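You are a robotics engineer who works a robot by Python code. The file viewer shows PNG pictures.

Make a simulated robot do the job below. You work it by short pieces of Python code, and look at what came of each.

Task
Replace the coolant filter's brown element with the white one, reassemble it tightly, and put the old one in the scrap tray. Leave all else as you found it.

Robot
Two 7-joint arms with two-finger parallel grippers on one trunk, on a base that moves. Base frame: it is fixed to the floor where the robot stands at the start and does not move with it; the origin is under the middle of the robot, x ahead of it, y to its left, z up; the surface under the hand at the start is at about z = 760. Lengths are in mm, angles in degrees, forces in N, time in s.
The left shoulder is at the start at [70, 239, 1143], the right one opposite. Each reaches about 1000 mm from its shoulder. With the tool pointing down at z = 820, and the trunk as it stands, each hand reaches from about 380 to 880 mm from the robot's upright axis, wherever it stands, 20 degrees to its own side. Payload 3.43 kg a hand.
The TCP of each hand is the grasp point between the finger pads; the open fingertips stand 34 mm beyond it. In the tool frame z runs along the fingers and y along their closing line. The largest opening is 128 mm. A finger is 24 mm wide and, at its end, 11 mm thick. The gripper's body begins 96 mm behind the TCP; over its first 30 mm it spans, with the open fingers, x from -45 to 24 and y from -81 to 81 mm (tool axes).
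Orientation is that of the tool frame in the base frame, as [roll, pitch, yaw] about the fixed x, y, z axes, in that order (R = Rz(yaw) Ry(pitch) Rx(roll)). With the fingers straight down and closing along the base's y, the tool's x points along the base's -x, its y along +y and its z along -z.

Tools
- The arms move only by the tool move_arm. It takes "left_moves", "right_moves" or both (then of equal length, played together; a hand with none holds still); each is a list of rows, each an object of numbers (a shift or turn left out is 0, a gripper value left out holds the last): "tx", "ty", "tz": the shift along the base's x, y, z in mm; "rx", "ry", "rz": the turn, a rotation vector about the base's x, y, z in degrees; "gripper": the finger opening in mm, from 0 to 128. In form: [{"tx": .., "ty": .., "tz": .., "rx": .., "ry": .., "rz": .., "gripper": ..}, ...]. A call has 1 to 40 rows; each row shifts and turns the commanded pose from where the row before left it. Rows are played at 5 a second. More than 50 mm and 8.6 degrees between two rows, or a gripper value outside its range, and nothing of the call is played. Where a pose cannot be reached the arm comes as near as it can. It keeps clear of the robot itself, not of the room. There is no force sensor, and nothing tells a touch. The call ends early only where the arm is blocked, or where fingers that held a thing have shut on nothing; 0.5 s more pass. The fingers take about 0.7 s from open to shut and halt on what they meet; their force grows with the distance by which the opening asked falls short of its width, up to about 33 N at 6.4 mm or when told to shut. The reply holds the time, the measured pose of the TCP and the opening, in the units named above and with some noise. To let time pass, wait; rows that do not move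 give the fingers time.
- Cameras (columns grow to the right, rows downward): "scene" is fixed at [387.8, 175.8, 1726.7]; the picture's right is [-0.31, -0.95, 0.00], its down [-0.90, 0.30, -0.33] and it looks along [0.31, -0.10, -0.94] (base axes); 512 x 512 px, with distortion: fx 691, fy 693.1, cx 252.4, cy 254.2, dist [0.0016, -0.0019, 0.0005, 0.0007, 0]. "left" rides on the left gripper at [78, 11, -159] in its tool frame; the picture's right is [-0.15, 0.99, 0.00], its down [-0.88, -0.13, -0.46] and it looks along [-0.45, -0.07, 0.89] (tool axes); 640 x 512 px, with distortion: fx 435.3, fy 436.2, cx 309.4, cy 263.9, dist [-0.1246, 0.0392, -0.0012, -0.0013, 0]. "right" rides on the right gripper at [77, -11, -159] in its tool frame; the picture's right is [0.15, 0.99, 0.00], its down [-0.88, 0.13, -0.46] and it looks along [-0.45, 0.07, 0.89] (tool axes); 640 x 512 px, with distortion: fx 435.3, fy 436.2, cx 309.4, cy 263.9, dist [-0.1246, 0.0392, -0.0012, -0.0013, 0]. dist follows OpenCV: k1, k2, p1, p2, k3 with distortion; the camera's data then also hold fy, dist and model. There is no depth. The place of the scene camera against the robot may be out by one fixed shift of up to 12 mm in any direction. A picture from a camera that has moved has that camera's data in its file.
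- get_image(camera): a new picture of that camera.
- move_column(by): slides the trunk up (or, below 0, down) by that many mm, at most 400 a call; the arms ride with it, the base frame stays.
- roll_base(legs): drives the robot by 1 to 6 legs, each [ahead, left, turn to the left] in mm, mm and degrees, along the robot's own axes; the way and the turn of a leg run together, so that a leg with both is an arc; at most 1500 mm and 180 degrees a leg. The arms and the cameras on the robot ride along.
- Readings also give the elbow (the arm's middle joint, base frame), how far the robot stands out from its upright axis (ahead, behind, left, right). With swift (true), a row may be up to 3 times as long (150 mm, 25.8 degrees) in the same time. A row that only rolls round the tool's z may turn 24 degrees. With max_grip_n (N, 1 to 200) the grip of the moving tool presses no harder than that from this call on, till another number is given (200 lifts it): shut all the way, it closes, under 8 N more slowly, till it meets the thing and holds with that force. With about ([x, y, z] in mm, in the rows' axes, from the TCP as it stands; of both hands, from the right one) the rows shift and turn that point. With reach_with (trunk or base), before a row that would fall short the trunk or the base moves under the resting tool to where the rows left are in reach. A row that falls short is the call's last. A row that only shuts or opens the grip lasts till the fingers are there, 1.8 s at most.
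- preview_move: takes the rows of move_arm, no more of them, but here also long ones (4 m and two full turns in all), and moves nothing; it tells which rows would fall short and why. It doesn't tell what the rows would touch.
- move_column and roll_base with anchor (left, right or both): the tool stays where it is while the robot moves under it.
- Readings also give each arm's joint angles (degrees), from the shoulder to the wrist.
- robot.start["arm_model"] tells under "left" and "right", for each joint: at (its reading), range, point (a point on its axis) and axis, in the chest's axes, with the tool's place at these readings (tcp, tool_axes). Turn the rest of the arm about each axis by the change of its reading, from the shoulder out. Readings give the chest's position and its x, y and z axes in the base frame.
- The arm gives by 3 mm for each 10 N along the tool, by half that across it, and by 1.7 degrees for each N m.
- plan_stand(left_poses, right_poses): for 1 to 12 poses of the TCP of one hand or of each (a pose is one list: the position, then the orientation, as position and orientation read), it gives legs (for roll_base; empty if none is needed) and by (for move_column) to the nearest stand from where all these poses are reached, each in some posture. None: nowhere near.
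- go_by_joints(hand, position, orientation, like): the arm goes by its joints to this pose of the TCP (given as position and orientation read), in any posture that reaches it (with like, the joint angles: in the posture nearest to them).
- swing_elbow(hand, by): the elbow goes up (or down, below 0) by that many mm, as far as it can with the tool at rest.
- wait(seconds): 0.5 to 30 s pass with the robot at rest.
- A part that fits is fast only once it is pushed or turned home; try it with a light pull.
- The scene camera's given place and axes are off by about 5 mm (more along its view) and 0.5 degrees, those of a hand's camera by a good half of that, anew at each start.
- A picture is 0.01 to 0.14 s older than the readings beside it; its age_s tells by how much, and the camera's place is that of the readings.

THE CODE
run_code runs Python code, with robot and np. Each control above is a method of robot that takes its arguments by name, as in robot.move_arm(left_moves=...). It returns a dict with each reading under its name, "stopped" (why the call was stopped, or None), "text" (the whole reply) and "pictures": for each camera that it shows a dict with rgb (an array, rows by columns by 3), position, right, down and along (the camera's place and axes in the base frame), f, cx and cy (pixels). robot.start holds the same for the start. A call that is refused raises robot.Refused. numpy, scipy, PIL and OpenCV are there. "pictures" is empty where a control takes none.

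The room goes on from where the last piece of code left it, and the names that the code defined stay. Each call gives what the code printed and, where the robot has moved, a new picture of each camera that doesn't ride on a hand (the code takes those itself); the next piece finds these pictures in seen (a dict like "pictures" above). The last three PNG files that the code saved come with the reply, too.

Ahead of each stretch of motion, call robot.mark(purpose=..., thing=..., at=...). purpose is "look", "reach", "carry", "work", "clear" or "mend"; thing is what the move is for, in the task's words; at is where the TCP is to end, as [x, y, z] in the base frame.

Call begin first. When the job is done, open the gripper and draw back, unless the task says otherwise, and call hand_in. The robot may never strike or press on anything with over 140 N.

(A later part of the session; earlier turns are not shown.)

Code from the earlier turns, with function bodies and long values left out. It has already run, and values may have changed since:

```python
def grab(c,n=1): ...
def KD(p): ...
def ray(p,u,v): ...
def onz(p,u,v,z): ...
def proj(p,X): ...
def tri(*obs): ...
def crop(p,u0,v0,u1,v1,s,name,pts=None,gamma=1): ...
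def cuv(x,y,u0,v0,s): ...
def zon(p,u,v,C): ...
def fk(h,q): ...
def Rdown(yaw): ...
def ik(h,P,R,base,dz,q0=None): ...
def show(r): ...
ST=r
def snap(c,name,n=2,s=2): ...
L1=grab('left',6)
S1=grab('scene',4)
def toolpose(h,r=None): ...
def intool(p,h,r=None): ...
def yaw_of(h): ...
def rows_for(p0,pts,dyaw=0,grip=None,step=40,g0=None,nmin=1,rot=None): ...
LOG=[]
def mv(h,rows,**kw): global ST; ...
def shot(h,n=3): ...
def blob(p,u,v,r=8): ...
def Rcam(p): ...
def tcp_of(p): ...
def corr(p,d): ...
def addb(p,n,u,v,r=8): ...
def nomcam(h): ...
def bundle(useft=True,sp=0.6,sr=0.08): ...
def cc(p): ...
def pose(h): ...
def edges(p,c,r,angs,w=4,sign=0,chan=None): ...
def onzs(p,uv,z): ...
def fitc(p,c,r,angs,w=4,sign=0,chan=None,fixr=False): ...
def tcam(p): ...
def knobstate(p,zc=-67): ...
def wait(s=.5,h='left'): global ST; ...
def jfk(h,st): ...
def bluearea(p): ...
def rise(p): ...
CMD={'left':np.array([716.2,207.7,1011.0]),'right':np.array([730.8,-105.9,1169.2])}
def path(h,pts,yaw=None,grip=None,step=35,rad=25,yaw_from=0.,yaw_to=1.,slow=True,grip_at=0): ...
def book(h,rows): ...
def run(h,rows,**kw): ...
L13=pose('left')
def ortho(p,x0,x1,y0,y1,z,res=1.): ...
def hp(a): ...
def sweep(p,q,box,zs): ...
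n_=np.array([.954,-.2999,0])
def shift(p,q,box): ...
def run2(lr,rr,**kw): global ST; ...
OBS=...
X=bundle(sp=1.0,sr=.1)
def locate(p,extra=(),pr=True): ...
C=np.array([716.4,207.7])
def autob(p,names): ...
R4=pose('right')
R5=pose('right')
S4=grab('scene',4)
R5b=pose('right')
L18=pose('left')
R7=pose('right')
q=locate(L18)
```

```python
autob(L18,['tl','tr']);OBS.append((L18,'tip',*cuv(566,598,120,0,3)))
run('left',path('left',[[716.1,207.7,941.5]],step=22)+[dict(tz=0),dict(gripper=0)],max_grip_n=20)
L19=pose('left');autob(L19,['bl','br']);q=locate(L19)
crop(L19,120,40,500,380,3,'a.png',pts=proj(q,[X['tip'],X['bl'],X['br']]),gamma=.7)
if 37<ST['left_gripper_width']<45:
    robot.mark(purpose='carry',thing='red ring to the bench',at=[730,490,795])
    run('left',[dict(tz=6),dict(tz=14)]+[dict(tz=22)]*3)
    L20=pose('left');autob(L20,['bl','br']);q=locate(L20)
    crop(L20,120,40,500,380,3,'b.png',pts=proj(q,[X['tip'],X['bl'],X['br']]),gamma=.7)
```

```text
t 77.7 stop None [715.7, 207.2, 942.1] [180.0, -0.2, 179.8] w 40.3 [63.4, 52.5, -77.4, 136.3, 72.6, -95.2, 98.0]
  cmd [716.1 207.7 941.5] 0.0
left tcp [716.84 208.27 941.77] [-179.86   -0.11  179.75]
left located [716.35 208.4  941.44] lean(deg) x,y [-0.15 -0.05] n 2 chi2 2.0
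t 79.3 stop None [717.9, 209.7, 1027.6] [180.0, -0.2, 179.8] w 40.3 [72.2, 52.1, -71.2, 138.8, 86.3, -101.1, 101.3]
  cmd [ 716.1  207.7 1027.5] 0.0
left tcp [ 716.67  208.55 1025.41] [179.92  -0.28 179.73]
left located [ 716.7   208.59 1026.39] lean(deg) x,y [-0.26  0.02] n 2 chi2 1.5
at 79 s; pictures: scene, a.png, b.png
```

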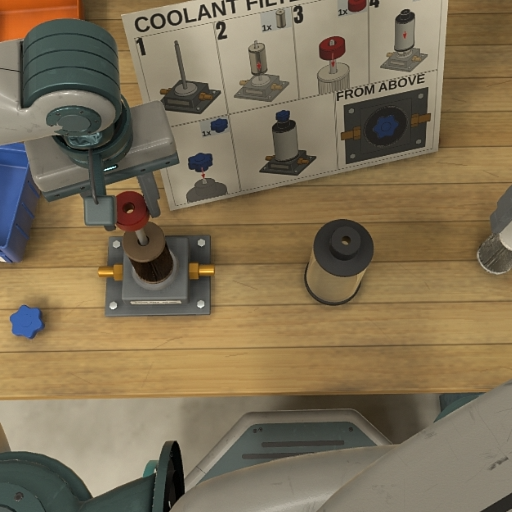

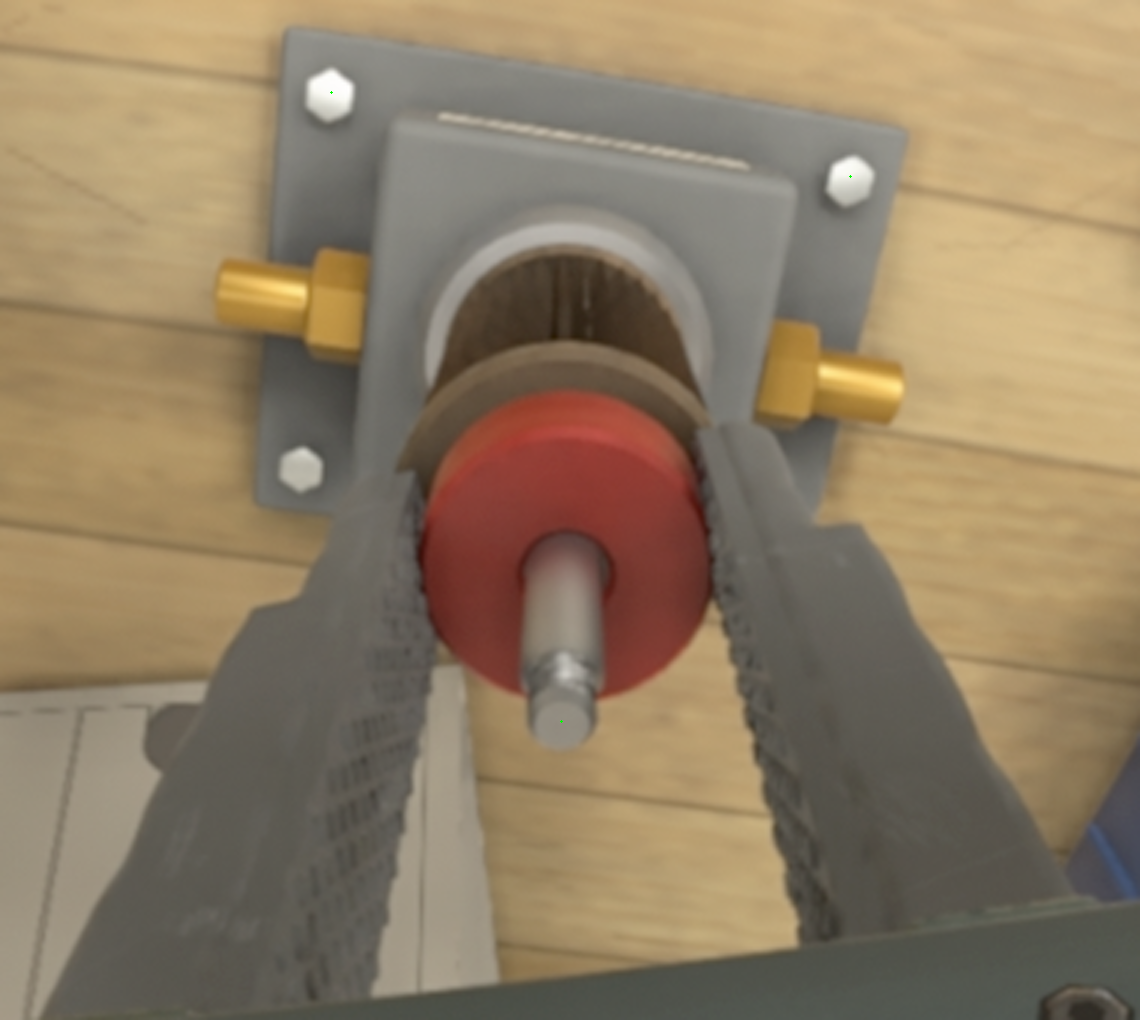

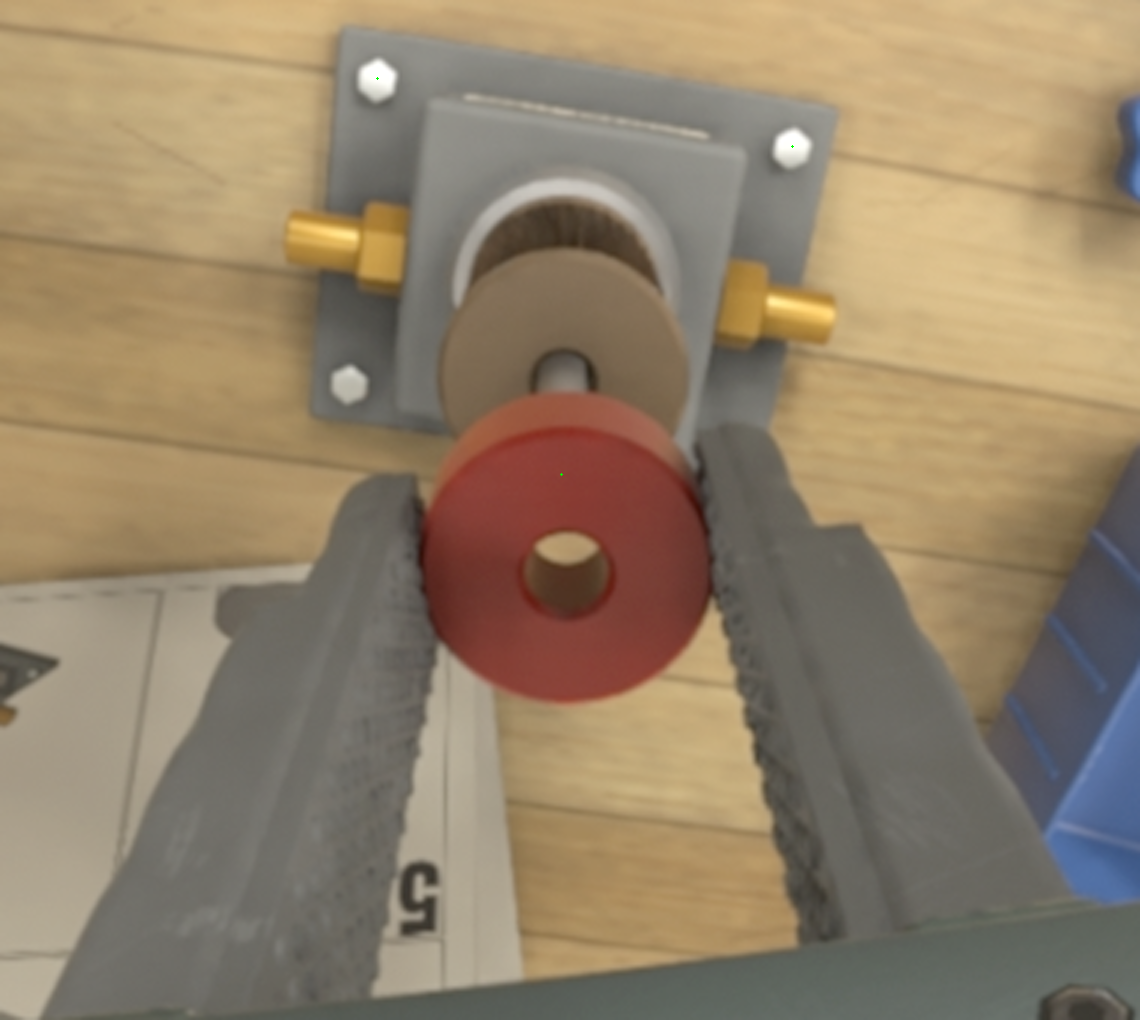

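```python
autob(L19,['tr']);autob(L20,['tr']);OBS.append((L19,'tip',*cuv(561,721,120,40,3)));OBS.append((R7,'white',313.3,199.7))
X=bundle(sp=1.0,sr=.1)
q=locate(L20)
for z in (900,903): print(fitc(q,[716,208,z],26,np.arange(90,271,4),4)[:2])
run('left',path('left',[[738,340,1027],[730,490,900],[730,490,813]],step=35,rad=60)+[dict(tz=-9),dict(tz=-6),dict(tz=-4),dict(tz=0)])
L21=pose('left');print(shift(L20,L21,(280,185,340,265)))
crop(L21,0,0,640,400,2,'a.png',gamma=.7)
```

```text
left [ 0.35  4.14  9.71 -0.15  0.1   0.21]
right [-1.48  0.37  1.55 -0.05 -0.17  0.05]
scene [ 4.32  1.14  5.93 -0.01 -0.05  0.05]
bl [690.4  281.22 767.92] [0.44 0.43 1.58]
br [653.03 162.74 768.86] [0.44 0.42 1.49]
k2 [704.01 400.05 782.31] [0.62 0.66 2.03]
knob [716.23 208.   985.27] [0.43 0.45 1.37]
sh [807.4  163.63 763.51] [0.88 0.8  2.79]
tip [716.74 207.8  967.16] [0.81 0.36 2.16]
tl [778.53 253.59 770.12] [0.49 0.46 1.67]
tr [741.17 134.73 769.79] [0.5  0.46 1.58]
white [ 588.18 -267.19  857.39] [0.86 0.88 2.19]
ft [-0.58  0.71 -0.46] chi2 45.196354156731694 dof 133
left located [ 716.43  208.67 1026.64] lean(deg) x,y [-0.27  0.02] n 3 chi2 2.5
(array([717.01, 207.77, 900.  ]), np.float64(27.355246492115672))
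(array([716.19, 207.83, 903.  ]), np.float64(26.98356653490716))
t 82.8 stop None [729.8, 490.5, 795.0] [180.0, -0.2, 179.8] w 40.3 [41.4, 85.0, -83.4, 118.4, 63.4, -56.3, 58.0]
  cmd [730. 490. 794.] 0.0
left tcp [729.1  492.55 793.88] [-179.98   -0.24  179.78]
Traceback (most recent call last):
  File "code35", line 7, in <module>
    L21=pose('left');print(shift(L20,L21,(280,185,340,265)))
                           ~~~~~^^^^^^^^^^^^^^^^^^^^^^^^^^^
  File "code25", line 7, in shift
    cc_,W=cv2.findTransformECC(a,b,np.eye(2,3,dtype=np.float32),cv2.MOTION_TRANSLATION,(3,100,1e-6),None,3); return W[:,2],round(cc_,3)
          ~~~~~~~~~~~~~~~~~~~~^^^^^^^^^^^^^^^^^^^^^^^^^^^^^^^^^^^^^^^^^^^^^^^^^^^^^^^^^^^^^^^^^^^^^^^^^^^^^
cv2.error: OpenCV(4.12.0) /io/opencv/modules/video/src/ecc.cpp:589: error: (-7:Iterations do not converge) The algorithm stopped before its convergence. The correlation is going to be minimized. Images may be uncorrelated or non-overlapped in function 'findTransformECC'
at 83 s; pictures: scene
```

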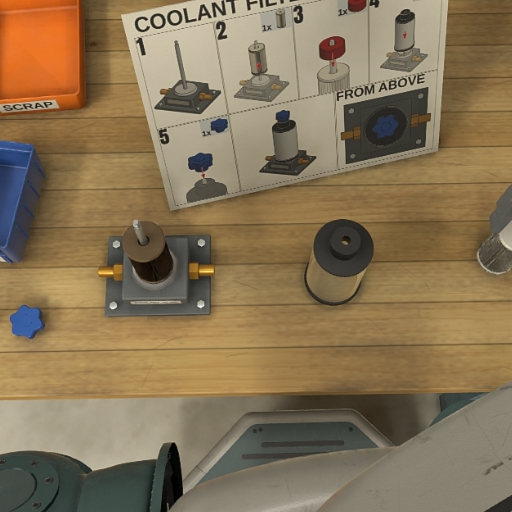

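```python
crop(L21,0,0,640,400,2,'a.png',gamma=.7)
for p in (L19,L20,L21): print(fitc(tcam(p),[0,0,-16],21,np.r_[-70:-20:3,20:70:3],4,chan=[1,-1,0],sign=-1)[:2])
```

```text
(array([  1.52,  -0.19, -16.  ]), np.float64(20.082616342491654))
(array([  1.28,  -0.09, -16.  ]), np.float64(20.213982287852026))
(array([  1.08,  -0.15, -16.  ]), np.float64(20.216622591964544))
at 83 s; pictures: a.png
```

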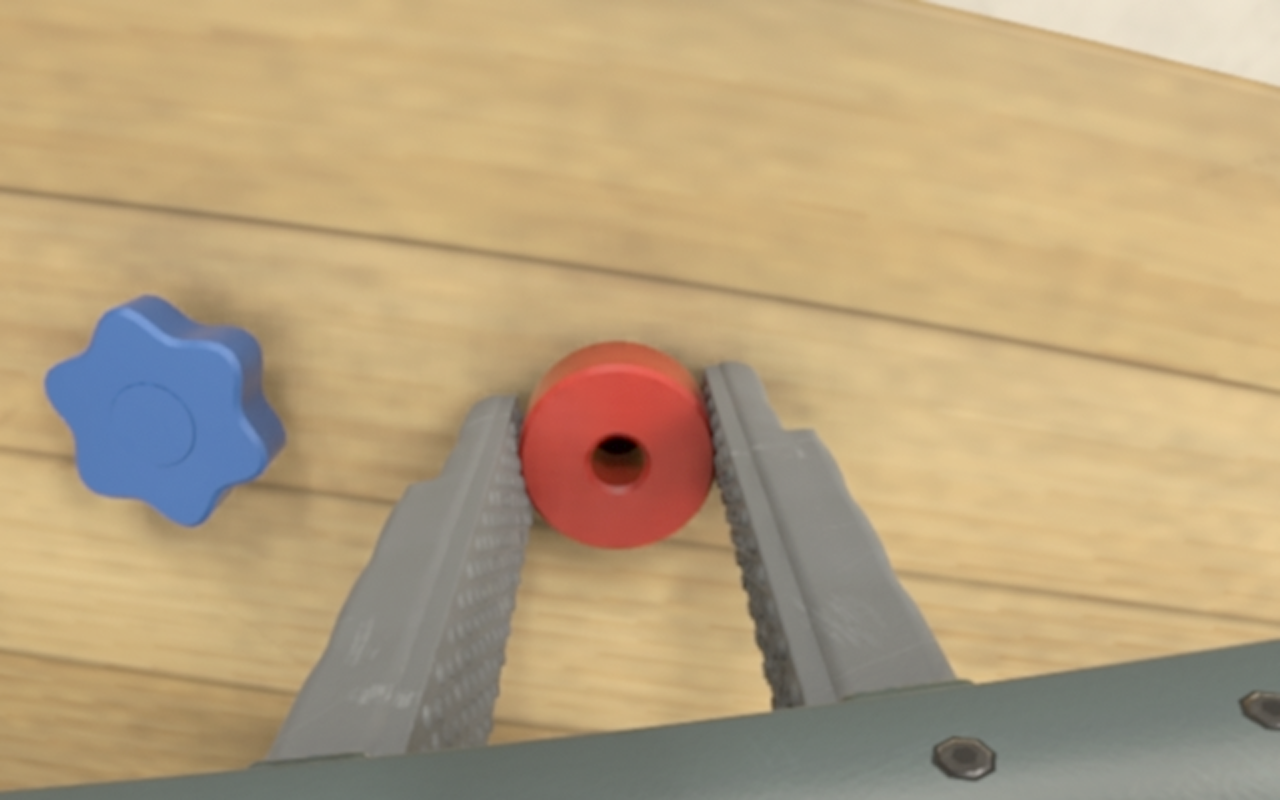

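```python
OBS.append((L21,'k2',76,212))
robot.mark(purpose='clear',thing='red ring',at=[730,490,845])
run('left',[dict(gripper=45,tz=1),dict(gripper=64),dict(tz=15),dict(tz=35)])
L22=pose('left')
robot.mark(purpose='reach',thing='brown element',at=[716,208,900])
run('left',path('left',[[730,490,900],[738,340,1030],[716.1,207.5,1030],[716.1,207.5,900]],step=33,rad=40,grip=82,grip_at=1)+[dict(tz=0)])
L23=pose('left');autob(L23,['bl','br']);q=locate(L23)
assert np.linalg.norm(q['tcp'][:2]-C)<2.5
run('left',[dict(gripper=0)],max_grip_n=20)
L24=pose('left');autob(L24,['bl','br']);q=locate(L24)
crop(L24,120,40,500,380,3,'a.png',pts=proj(q,[X['tip'],X['bl'],X['br']]),gamma=.7)
print('tray rim',[tri((cc(S1),79,94),(cc(L1),330,314),(cc(L13),60,298))],onz(cc(L1),445,294,805),'floor',onz(cc(S1),77,7,760),onz(cc(S1),0,13,760))
print(robot.preview_move(left_moves=path('left',[[716.1,207.5,1090],[780,320,1090],[1090,325,1000],[1090,325,858]],rad=40))['text'])
```

```text
t 84.3 stop None [730.1, 491.5, 844.9] [180.0, -0.2, 179.9] w 64.6 [44.0, 89.0, -79.9, 123.1, 67.9, -61.1, 56.5]
  cmd [730. 490. 845.] 0.0
left tcp [728.87 491.47 844.22] [-179.98   -0.28  179.79]
t 88.2 stop None [718.0, 209.2, 899.8] [180.0, -0.1, 180.0] w 82.7 [58.4, 52.1, -79.0, 133.8, 66.4, -92.6, 96.1]
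  cmd [716.1 207.5 900. ] 0.0
left tcp [717.01 208.65 898.5 ] [-179.89   -0.24  179.81]
left located [716.2  208.37 899.01] lean(deg) x,y [-0.19 -0.06] n 2 chi2 4.9
t 89.5 stop None [717.7, 209.2, 899.3] [180.0, -0.1, 180.0] w 52.3 [58.3, 52.1, -79.0, 133.8, 66.3, -92.6, 96.1]
  cmd [716.1 207.5 900. ] 0.0
left tcp [716.74 208.65 898.11] [-179.89   -0.15  179.82]
left located [716.01 208.32 898.59] lean(deg) x,y [-0.15 -0.06] n 2 chi2 5.1
tray rim [(array([1021.29,  242.58,  804.18]), [3.4, 2.4, 4.2])] [1061.05  404.6   805.  ] floor [1212.22  209.9   760.  ] [1241.18  335.24  760.  ]
every row is in reach
at 90 s; pictures: scene, a.png
```

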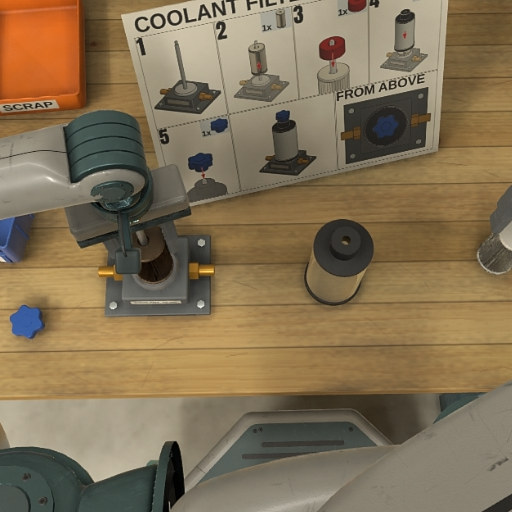

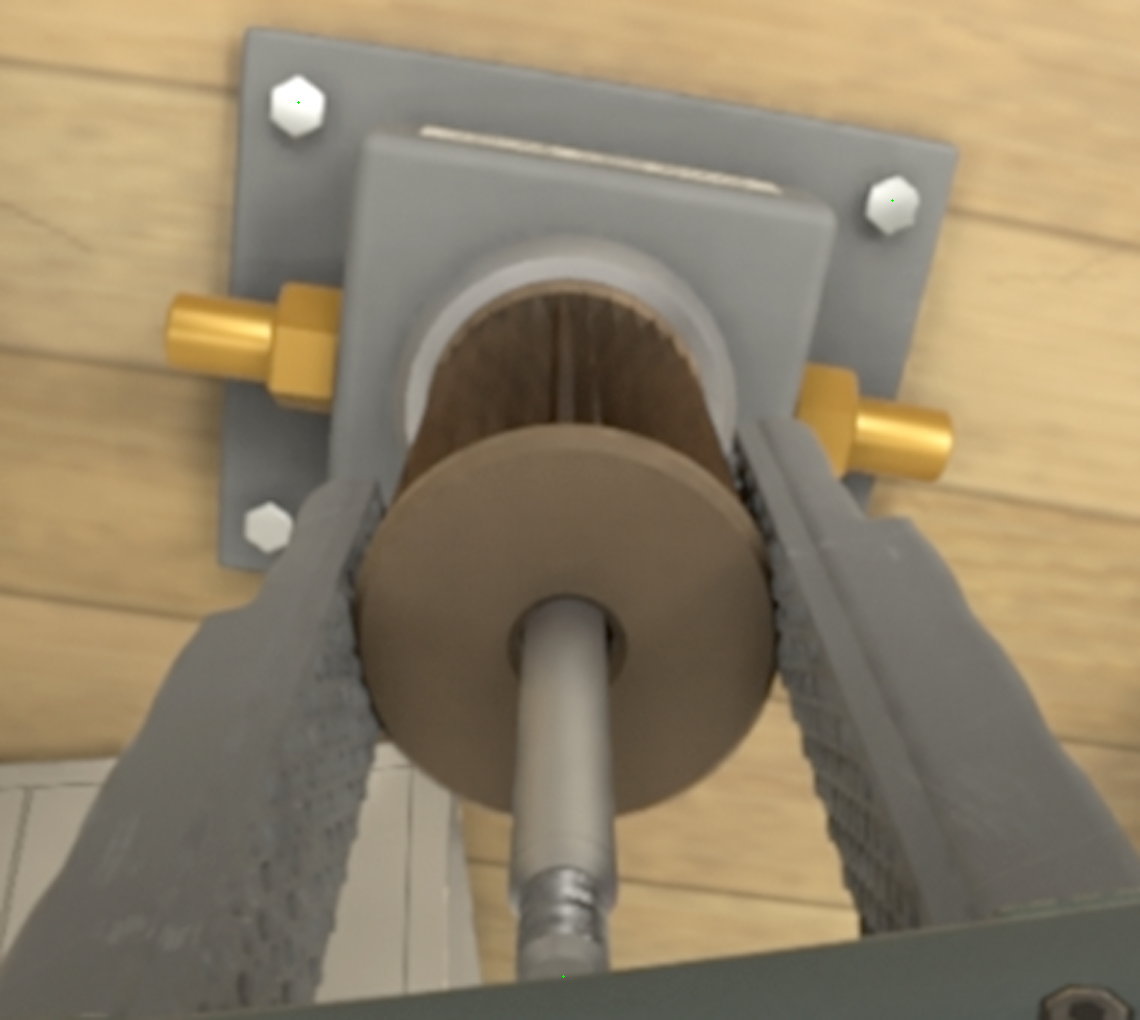

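```python
robot.mark(purpose='carry',thing='brown element to the scrap tray',at=[1097,313,856])
run('left',[dict(tz=6),dict(tz=14)]+[dict(tz=28)]*6)
L25=pose('left');autob(L25,['bl','br']);q=locate(L25);S5=grab('scene',3);S5['h']='scene'
crop(S5,40,100,240,330,5,'a.png',gamma=.7)
rows=path('left',[[780,315,1085],[1097,313,985],[1097,313,885]],rad=70,step=36)
t=robot.preview_move(left_moves=rows+[dict(tz=-33)])['text'];print(t)
if t.startswith('every') and ST['left_gripper_width']>48 and q['tcp'][2]>1083:
    run('left',rows);L26=pose('left');crop(L26,0,0,640,400,2,'b.png',gamma=.7)
    S6=grab('scene',4);S6['h']='scene';crop(S6,90,190,230,330,7,'c.png',gamma=.7)
```

```text
t 91.7 stop None [715.5, 208.7, 1087.0] [-179.9, -0.1, 180.0] w 51.9 [82.3, 52.0, -71.4, 138.6, 96.3, -101.7, 103.3]
  cmd [ 716.1  207.5 1088. ] 0.0
left tcp [ 716.4   207.39 1086.02] [-179.99   -0.13  179.79]
left located [ 715.27  207.87 1086.42] lean(deg) x,y [-0.15 -0.06] n 2 chi2 1.4
every row is in reach
t 95.5 stop None [1096.6, 314.8, 884.2] [-179.9, -0.1, 179.8] w 51.9 [71.1, 38.1, -74.9, 50.6, 76.6, -82.9, 28.1]
  cmd [1097.  313.  885.] 0.0
left tcp [1096.59  315.91  885.32] [-179.94   -0.06  179.83]
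at 95 s; pictures: scene, a.png, b.png, c.png
```

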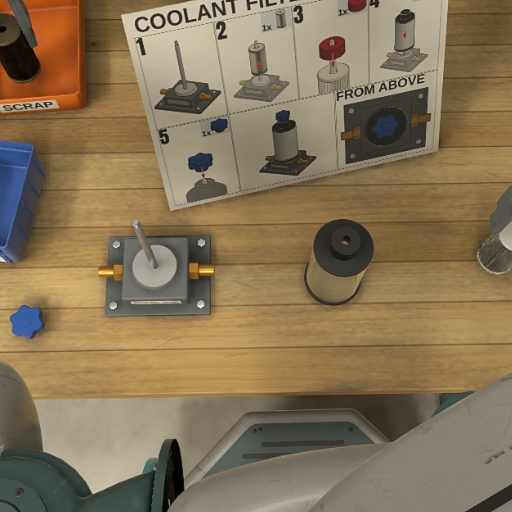

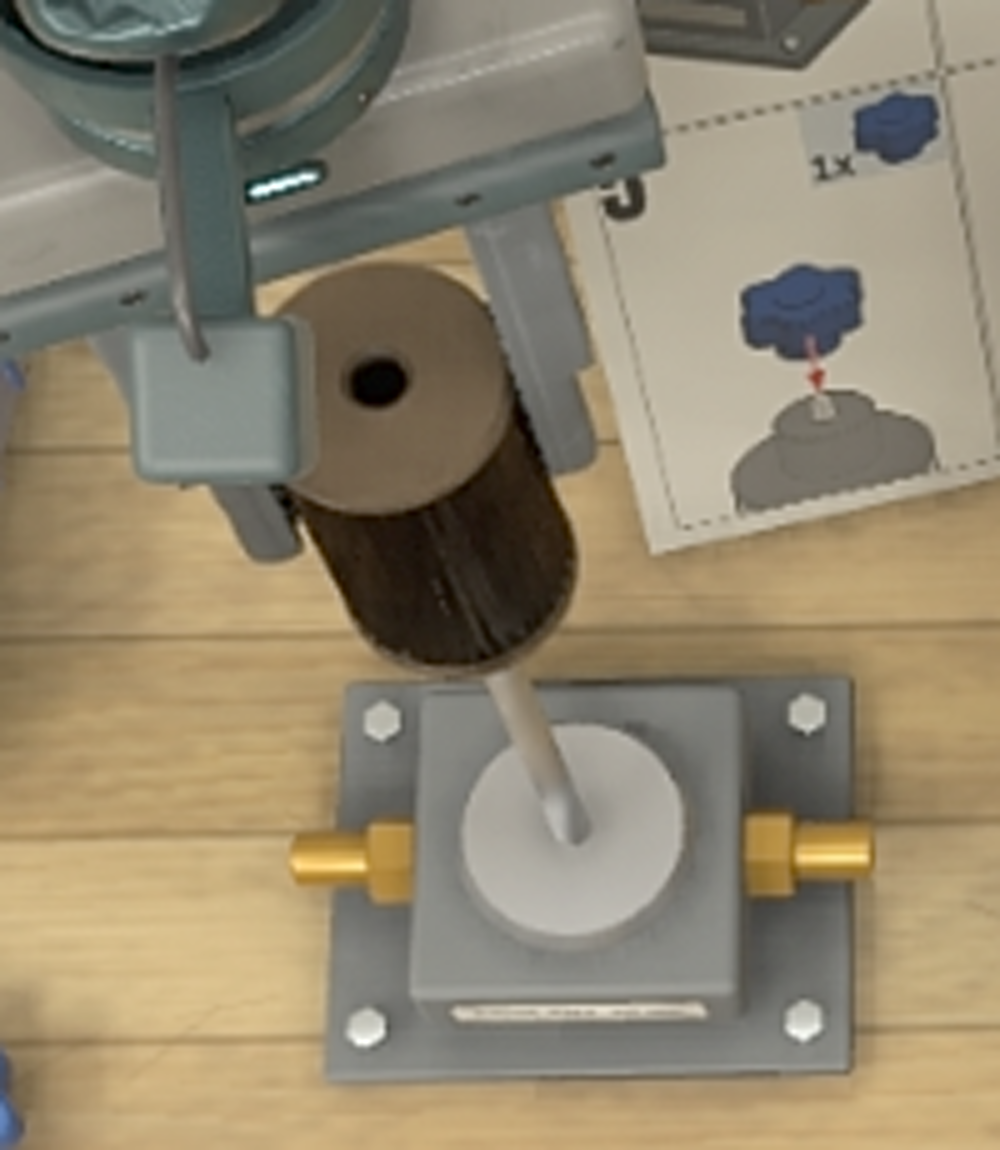

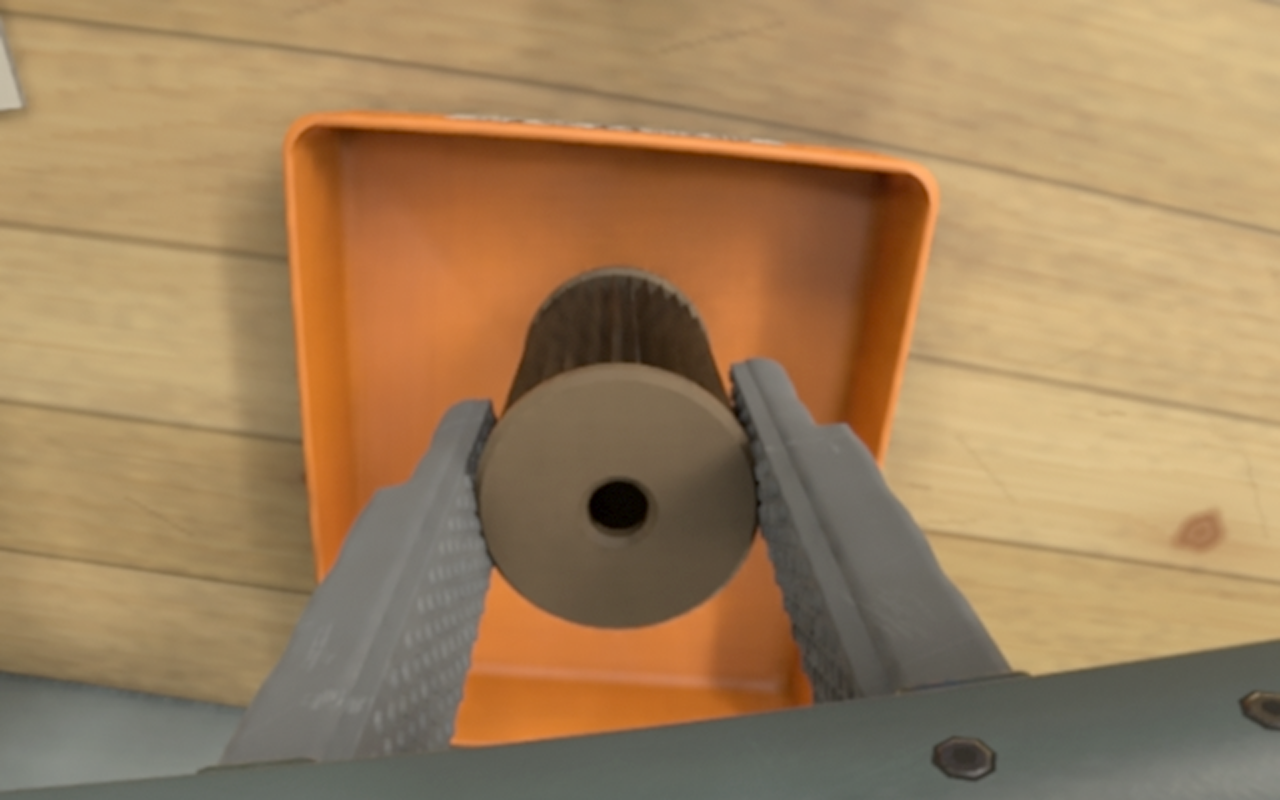

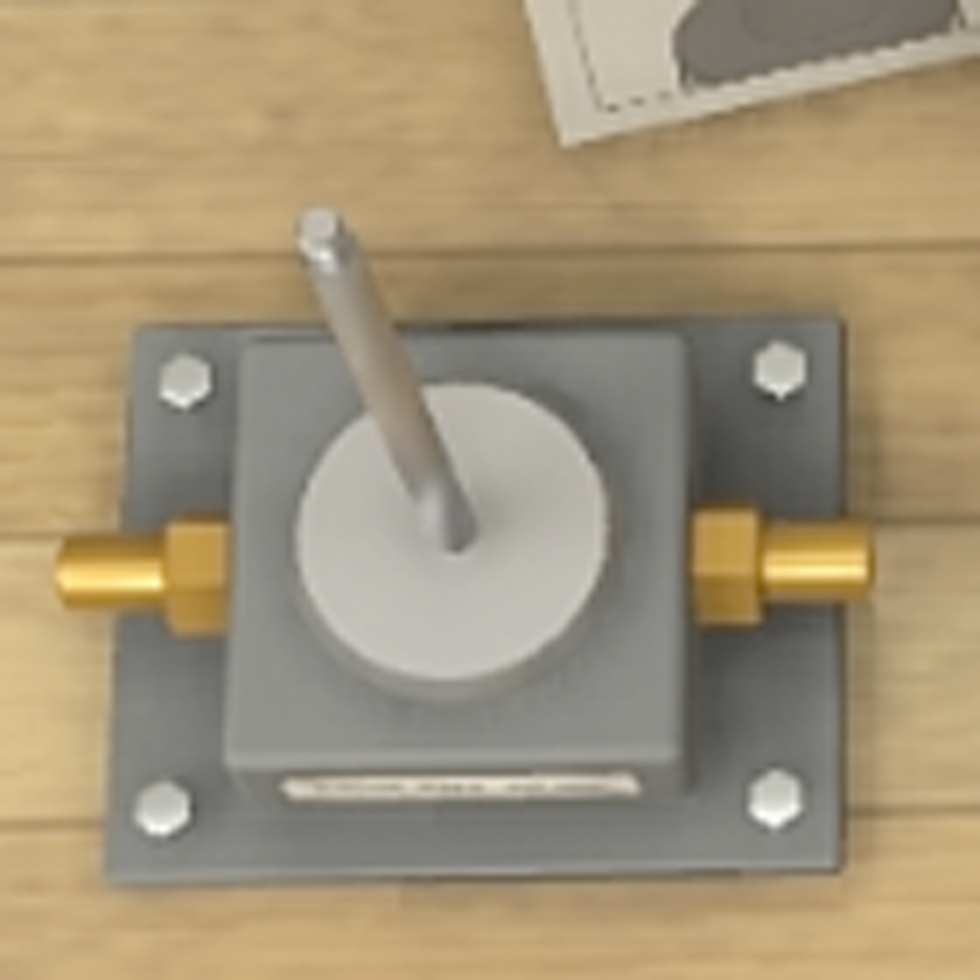

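```python
run('left',[dict(tz=-12),dict(tz=-9),dict(tz=-6),dict(tz=-4),dict(tz=-2),dict(tz=0)])
L27=pose('left')
for p in (L24,L25,L26,L27): print(fitc(tcam(p),[0,0,4],26.5,np.r_[-55:-18:3,18:55:3],5)[:2],fitc(tcam(p),[0,0,-96],27,np.r_[125:236:3],3,sign=1,fixr=False)[:2])
q=locate(R7)
print('white',fitc(q,[588,-267,857],27,np.r_[-100:100:3],4)[:2],fitc(q,[588,-267,757.5],27,np.r_[120:240:3],4,chan=[-1,0,1],sign=-1)[:2],CMD['right'])
crop(L27,0,0,640,400,2,'a.png',gamma=.7)
```

```text
t 96.7 stop None [1097.8, 313.2, 854.9] [180.0, -0.1, 179.8] w 51.9 [69.0, 36.3, -74.6, 46.8, 75.8, -80.4, 26.3]
  cmd [1097.  313.  852.] 0.0
left tcp [1097.33  314.83  854.08] [179.98  -0.01 179.76]
(array([ 1.11, -0.18,  4.  ]), np.float64(27.45623661674152)) (array([  1.75,  -0.24, -96.  ]), np.float64(27.266670991484148))
(array([ 1.  , -0.47,  4.  ]), np.float64(27.618477254349585)) (array([  1.67,  -0.45, -96.  ]), np.float64(26.894486306540905))
(array([ 1.26, -0.46,  4.  ]), np.float64(27.43901837516906)) (array([  0.68,  -0.14, -96.  ]), np.float64(26.35505339623675))
(array([ 1.37, -0.38,  4.  ]), np.float64(27.38180240803049)) (array([  1.73,  -0.24, -96.  ]), np.float64(27.255287044308748))
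right located [ 587.24 -267.34  926.29] lean(deg) x,y [ 0.01 -0.02] n 1 chi2 1.2
white (array([ 588.56, -267.02,  857.  ]), np.float64(26.546054251109613)) (array([ 589.03, -267.85,  757.5 ]), np.float64(27.479796094467485)) [ 590. -268.  925.]
at 97 s; pictures: scene, a.png
```

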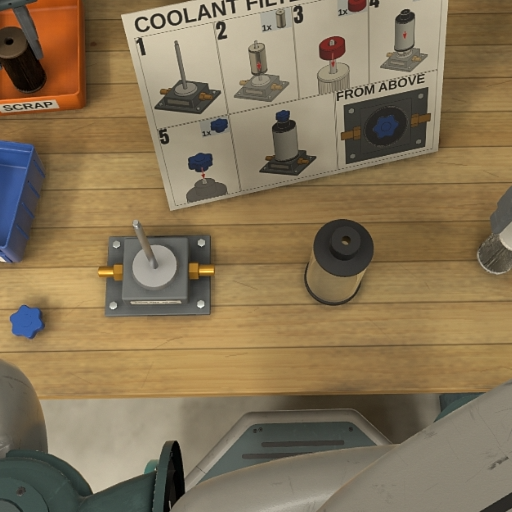

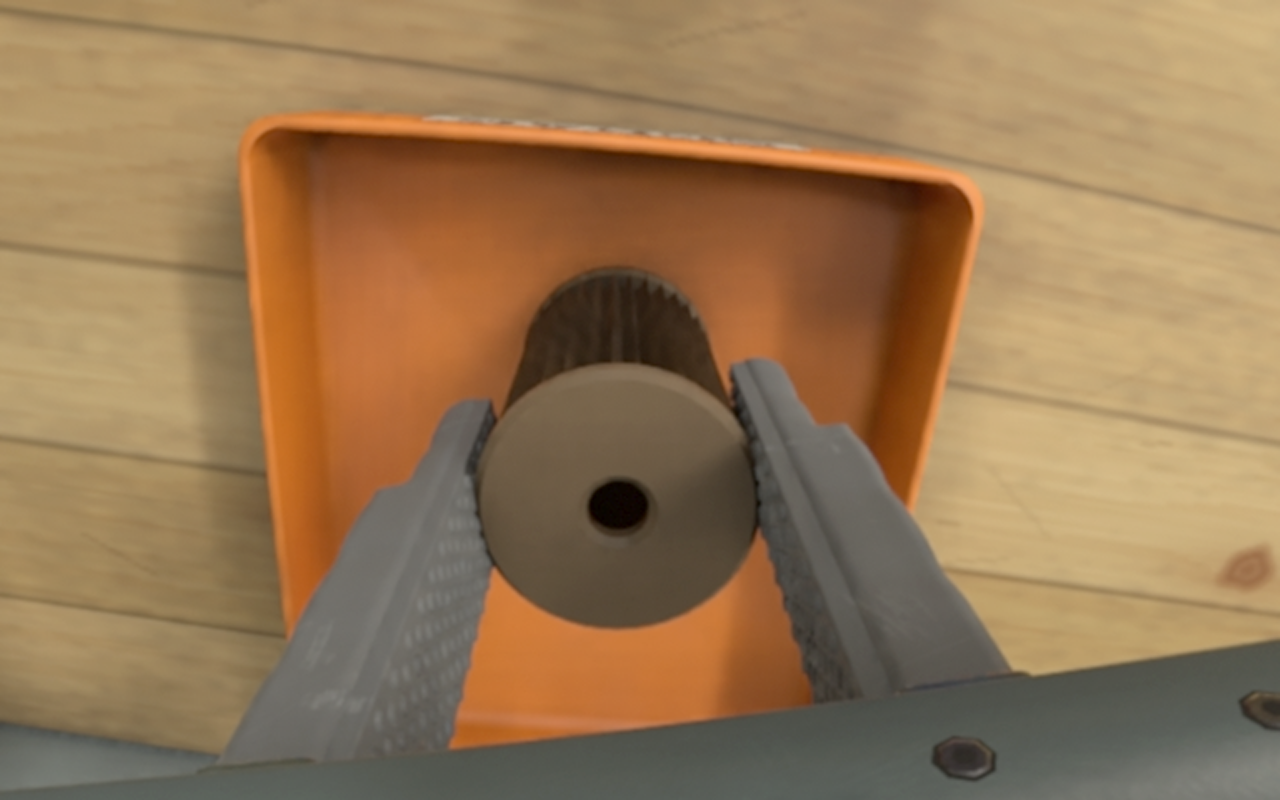

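```python
robot.mark(purpose='clear',thing='brown element in the scrap tray',at=[1097,313,925])
run('left',[dict(gripper=57,tz=2),dict(gripper=76),dict(tz=15),dict(tz=26),dict(tz=30)])
robot.mark(purpose='reach',thing='white element',at=[589,-267,853])
run2(path('left',[[1060,330,960],[730,490,960],[730,490,845]],rad=50,step=36,grip=64,grip_at=3),path('right',[[591.3,-267.7,852]],step=8))
R8=pose('right')
c,r,uv,e=fitc(tcam(R8),[0,0,4],26.5,np.r_[-100:100:3],7);print(c,r,e)
assert np.linalg.norm(c[:2])<2.5
run('right',[dict(gripper=0)],max_grip_n=20)
R9=pose('right')
for p in (R8,R9):
    a=fitc(tcam(p),[c[0],c[1],4],26.5,np.r_[-60:61:3],5);b=fitc(tcam(p),[c[0],c[1],-96],27,np.r_[125:236:3],4,chan=[-1,0,1],sign=-1);print(a[:2],b[:2])
crop(R9,120,40,500,380,3,'a.png',pts=np.vstack([a[2],b[2]]),gamma=.9)
```

```text
t 98.4 stop None [1097.8, 314.1, 924.2] [180.0, -0.1, 179.8] w 76.0 [74.6, 39.7, -76.2, 53.9, 78.2, -86.0, 30.0]
  cmd [1097.  313.  925.] 0.0
t 102.1 left [729.9, 492.0, 843.6] [-179.8, -0.2, 179.9] w 64.2 [46.9, 89.2, -82.9, 123.0, 68.1, -60.7, 56.4] cmd [730. 490. 845.] 0.0
t 102.1 right [587.8, -266.1, 854.6] [180.0, 0.2, 162.9] w 77.5 [70.7, 54.5, -101.0, 127.5, -116.1, 76.3, -102.6] cmd [ 591.3 -267.7  852. ] -16.9
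right tcp [ 590.28 -266.15  851.78] [-179.99   -0.01  162.89]
[ 1.38 -0.7   4.  ] 25.860876017364284 0.14581277889231004
t 103.2 stop None [587.5, -266.2, 854.4] [179.9, 0.0, 163.0] w 52.2 [70.6, 54.6, -101.0, 127.5, -115.8, 76.1, -102.8]
  cmd [ 591.3 -267.7  852. ] -16.9
right tcp [ 587.78 -268.13  851.58] [179.86  -0.26 162.99]
(array([ 1.48, -0.49,  4.  ]), np.float64(25.789501198391385)) (array([  0.44,  -0.85, -96.  ]), np.float64(27.253450807050385))
(array([1.9 , 0.54, 4.  ]), np.float64(25.982225016985968)) (array([  1.12,  -0.17, -96.  ]), np.float64(27.372202394545948))
at 103 s; pictures: scene, a.png
```

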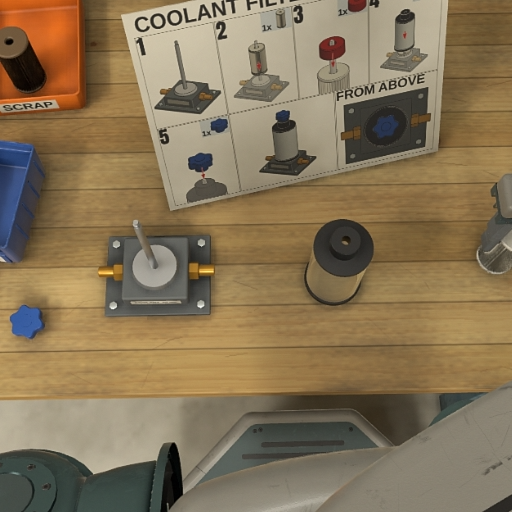

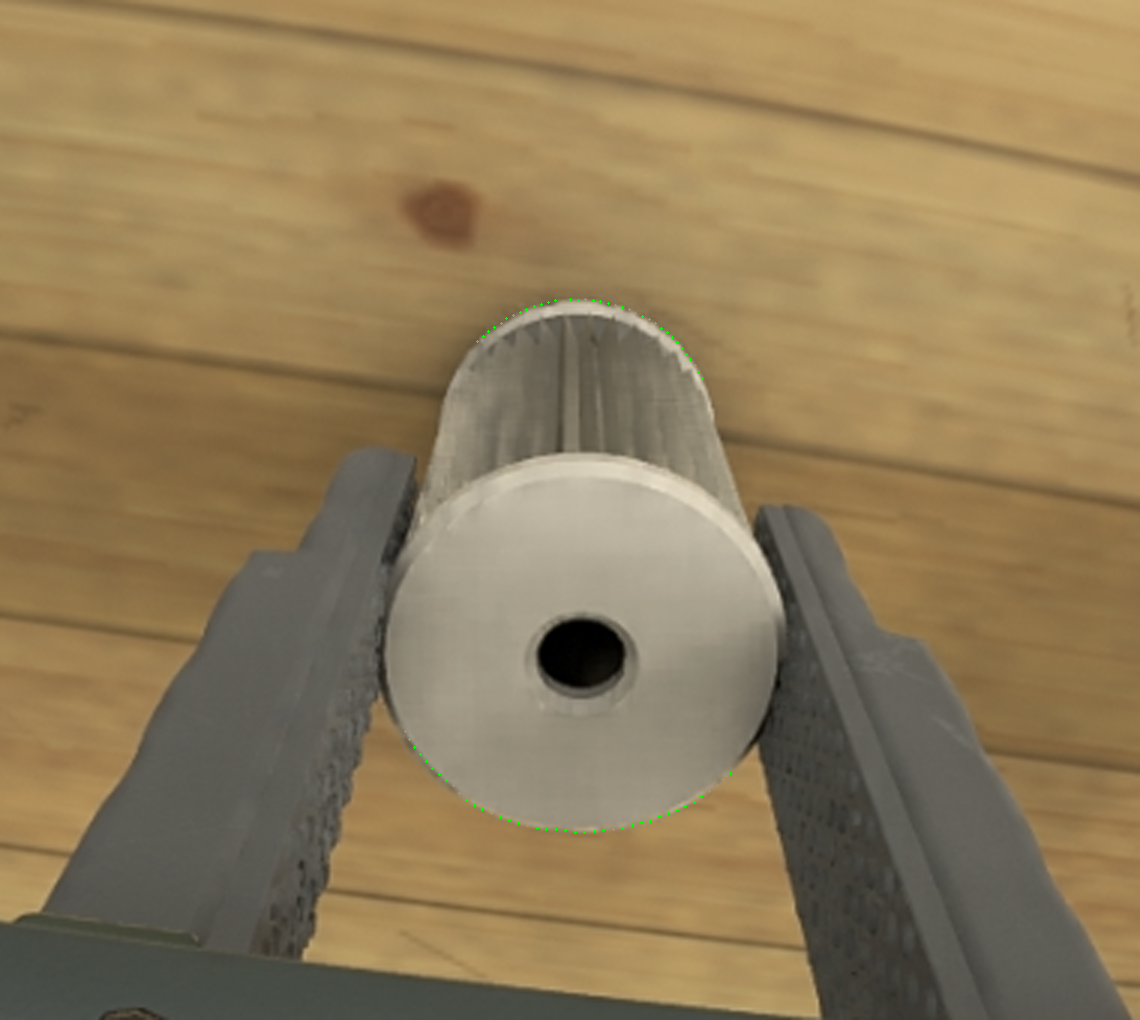

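```python
robot.mark(purpose='carry',thing='white element onto the rod',at=[716,208,899])
run('right',path('right',[[591.3,-267.7,950],[615,-170,1095],[717.3,207,1095],[717.3,207,1078]],rad=60,step=34)+[dict(tz=0)])
R10=pose('right');autob(R10,['bl','br']);q=locate(R10)
def inhand2base(q,c): return q['tcp']+q['R']@(np.diag([-1,1,-1.])@np.array(c))
a=fitc(tcam(R10),[1.5,0,4],26.5,np.r_[-60:61:3],4);b=fitc(tcam(R10),[1,0,-96],27.2,np.r_[125:236:3],3)
print(a[:2],b[:2]);print('top',inhand2base(q,a[0]),'bottom',inhand2base(q,b[0]),inhand2base(q,[.8,-.17,-96]),'axis',C)
S7=grab('scene',4);S7['h']='scene'
s=fitc(cc(S7),[716.4,207.7,q['tcp'][2]-95.5],27,np.r_[130:250:4],3);print(s[:2], 'brown ref',fitc(cc(S5),[716.4,207.7,1086.4-95.5],27,np.r_[130:250:4],2)[:2])
crop(R10,120,40,500,380,3,'a.png',pts=np.vstack([a[2],b[2]]),gamma=.9);crop(S7,60,120,220,320,6,'b.png',pts=s[2],gamma=.9)
```

```text
t 108.0 stop None [715.8, 209.3, 1079.6] [179.8, 0.1, 163.0] w 51.9 [95.5, -14.0, -89.2, 93.0, -85.1, 88.9, -72.9]
  cmd [ 717.3  207.  1078. ] -16.9
right tcp [ 715.6   208.61 1077.8 ] [179.83  -0.1  162.9 ]
right located [ 715.27  209.   1078.59] lean(deg) x,y [0.03 0.18] n 2 chi2 0.6
(array([1.55, 0.58, 4.  ]), np.float64(26.19211764079361)) (array([  2.14,  -0.22, -96.  ]), np.float64(28.099967931063937))
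top [ 716.93  209.08 1082.59] bottom [717.31 208.46 982.58] [716.05 208.9  982.59] axis [716.4 207.7]
(array([718.42, 209.16, 983.09]), np.float64(25.614779659330896)) brown ref (array([716.  , 206.35, 990.9 ]), np.float64(24.470334790841246))
at 108 s; pictures: scene, a.png, b.png
```

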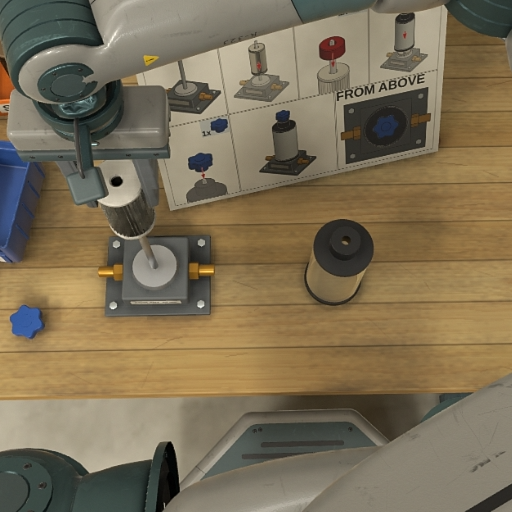

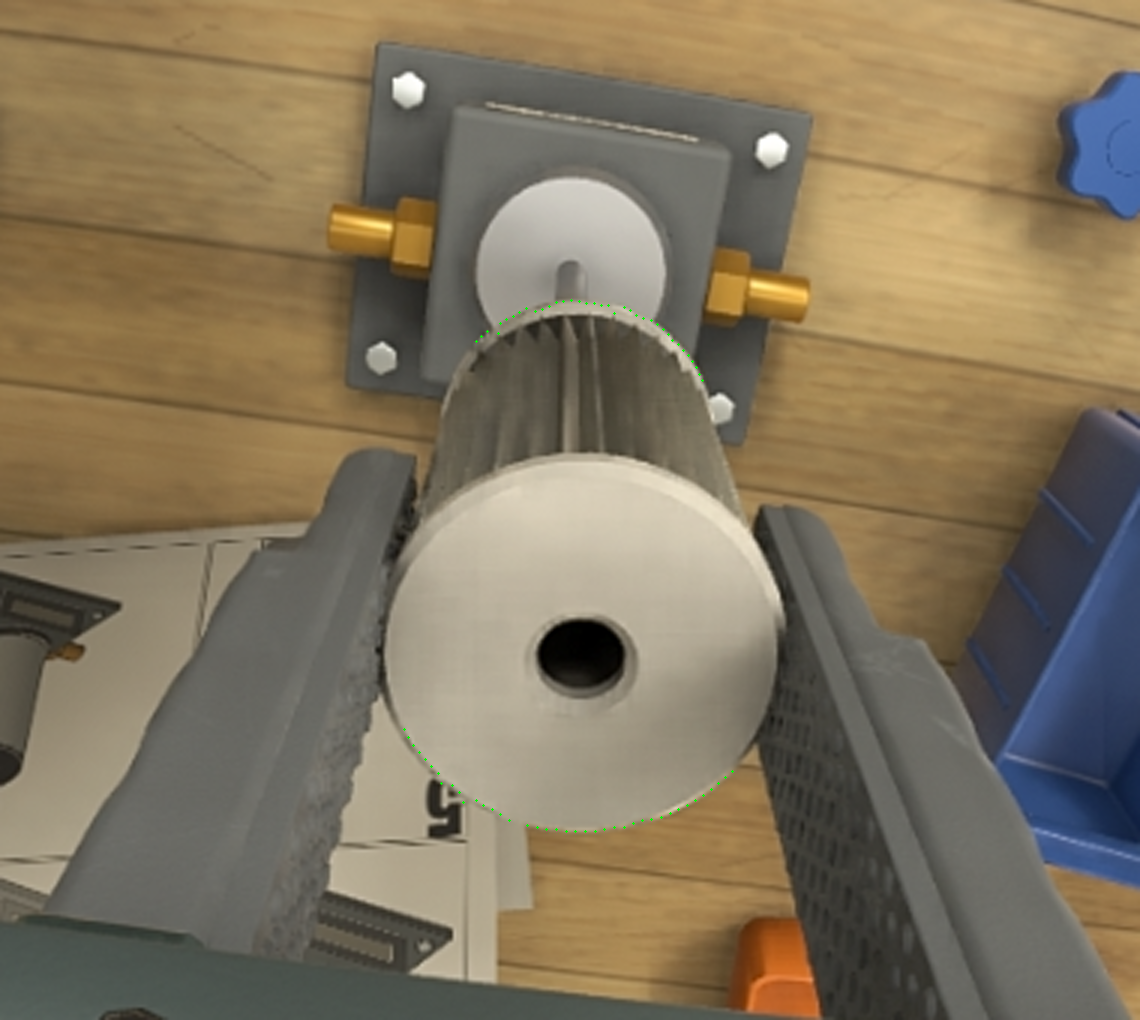

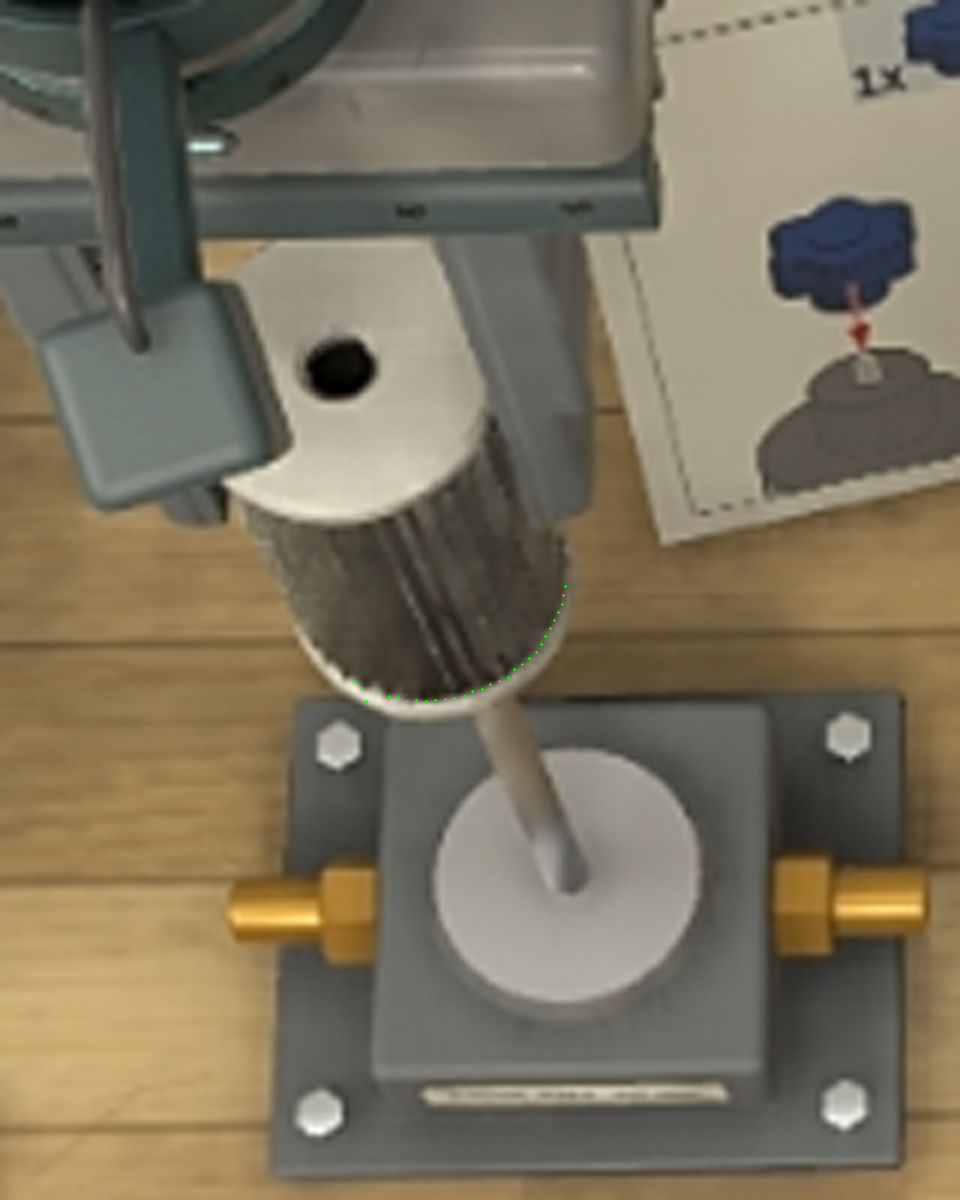

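```python
run('right',[dict(tz=-7,ty=-1.0),dict(tz=-6),dict(tz=-5),dict(tz=-5),dict(tz=-5)])
R11=pose('right');autob(R11,['bl','br']);q=locate(R11)
a=fitc(tcam(R11),[1.5,0,4],26.2,np.r_[-60:61:3],6);print(a[:2])
if abs(q['tcp'][2]-CMD['right'][2])<2.5 and abs(a[0][0]-1.6)<1 and abs(a[1]-26.1)<.5:
    run('right',[dict(tz=-10)]+[dict(tz=-16)]*8+[dict(tz=-8),dict(tz=-4),dict(tz=-3),dict(tz=0)])
    R12=pose('right');autob(R12,['bl','br']);q=locate(R12)
    a=fitc(tcam(R12),[1.5,0,4],26.2,np.r_[-60:-20:3,20:61:3],6);print(a[:2])
crop(LOG[-1],120,40,500,380,3,'a.png',gamma=.9)
```

```text
t 110.1 stop None [715.9, 207.5, 1051.2] [179.8, 0.1, 163.0] w 51.9 [93.3, -13.9, -91.6, 93.5, -87.3, 87.2, -72.6]
  cmd [ 717.3  206.  1050. ] -16.9
right tcp [ 714.7   206.41 1050.87] [179.76  -0.06 163.01]
right located [ 714.67  207.38 1050.76] lean(deg) x,y [0.06 0.22] n 2 chi2 1.9
(array([1.85, 0.58, 4.  ]), np.float64(25.963061312100912))
t 112.8 stop None [717.2, 208.8, 900.5] [179.9, 0.2, 162.9] w 51.9 [81.4, -14.9, -103.9, 89.4, -98.9, 78.1, -73.6]
  cmd [717.3 206.  897. ] -16.9
right tcp [715.32 206.36 900.31] [179.83   0.06 162.89]
right located [715.45 207.76 899.67] lean(deg) x,y [0.15 0.09] n 2 chi2 3.9
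(array([0.87, 0.02, 4.  ]), np.float64(27.08045712161802))
at 113 s; pictures: scene, a.png
```

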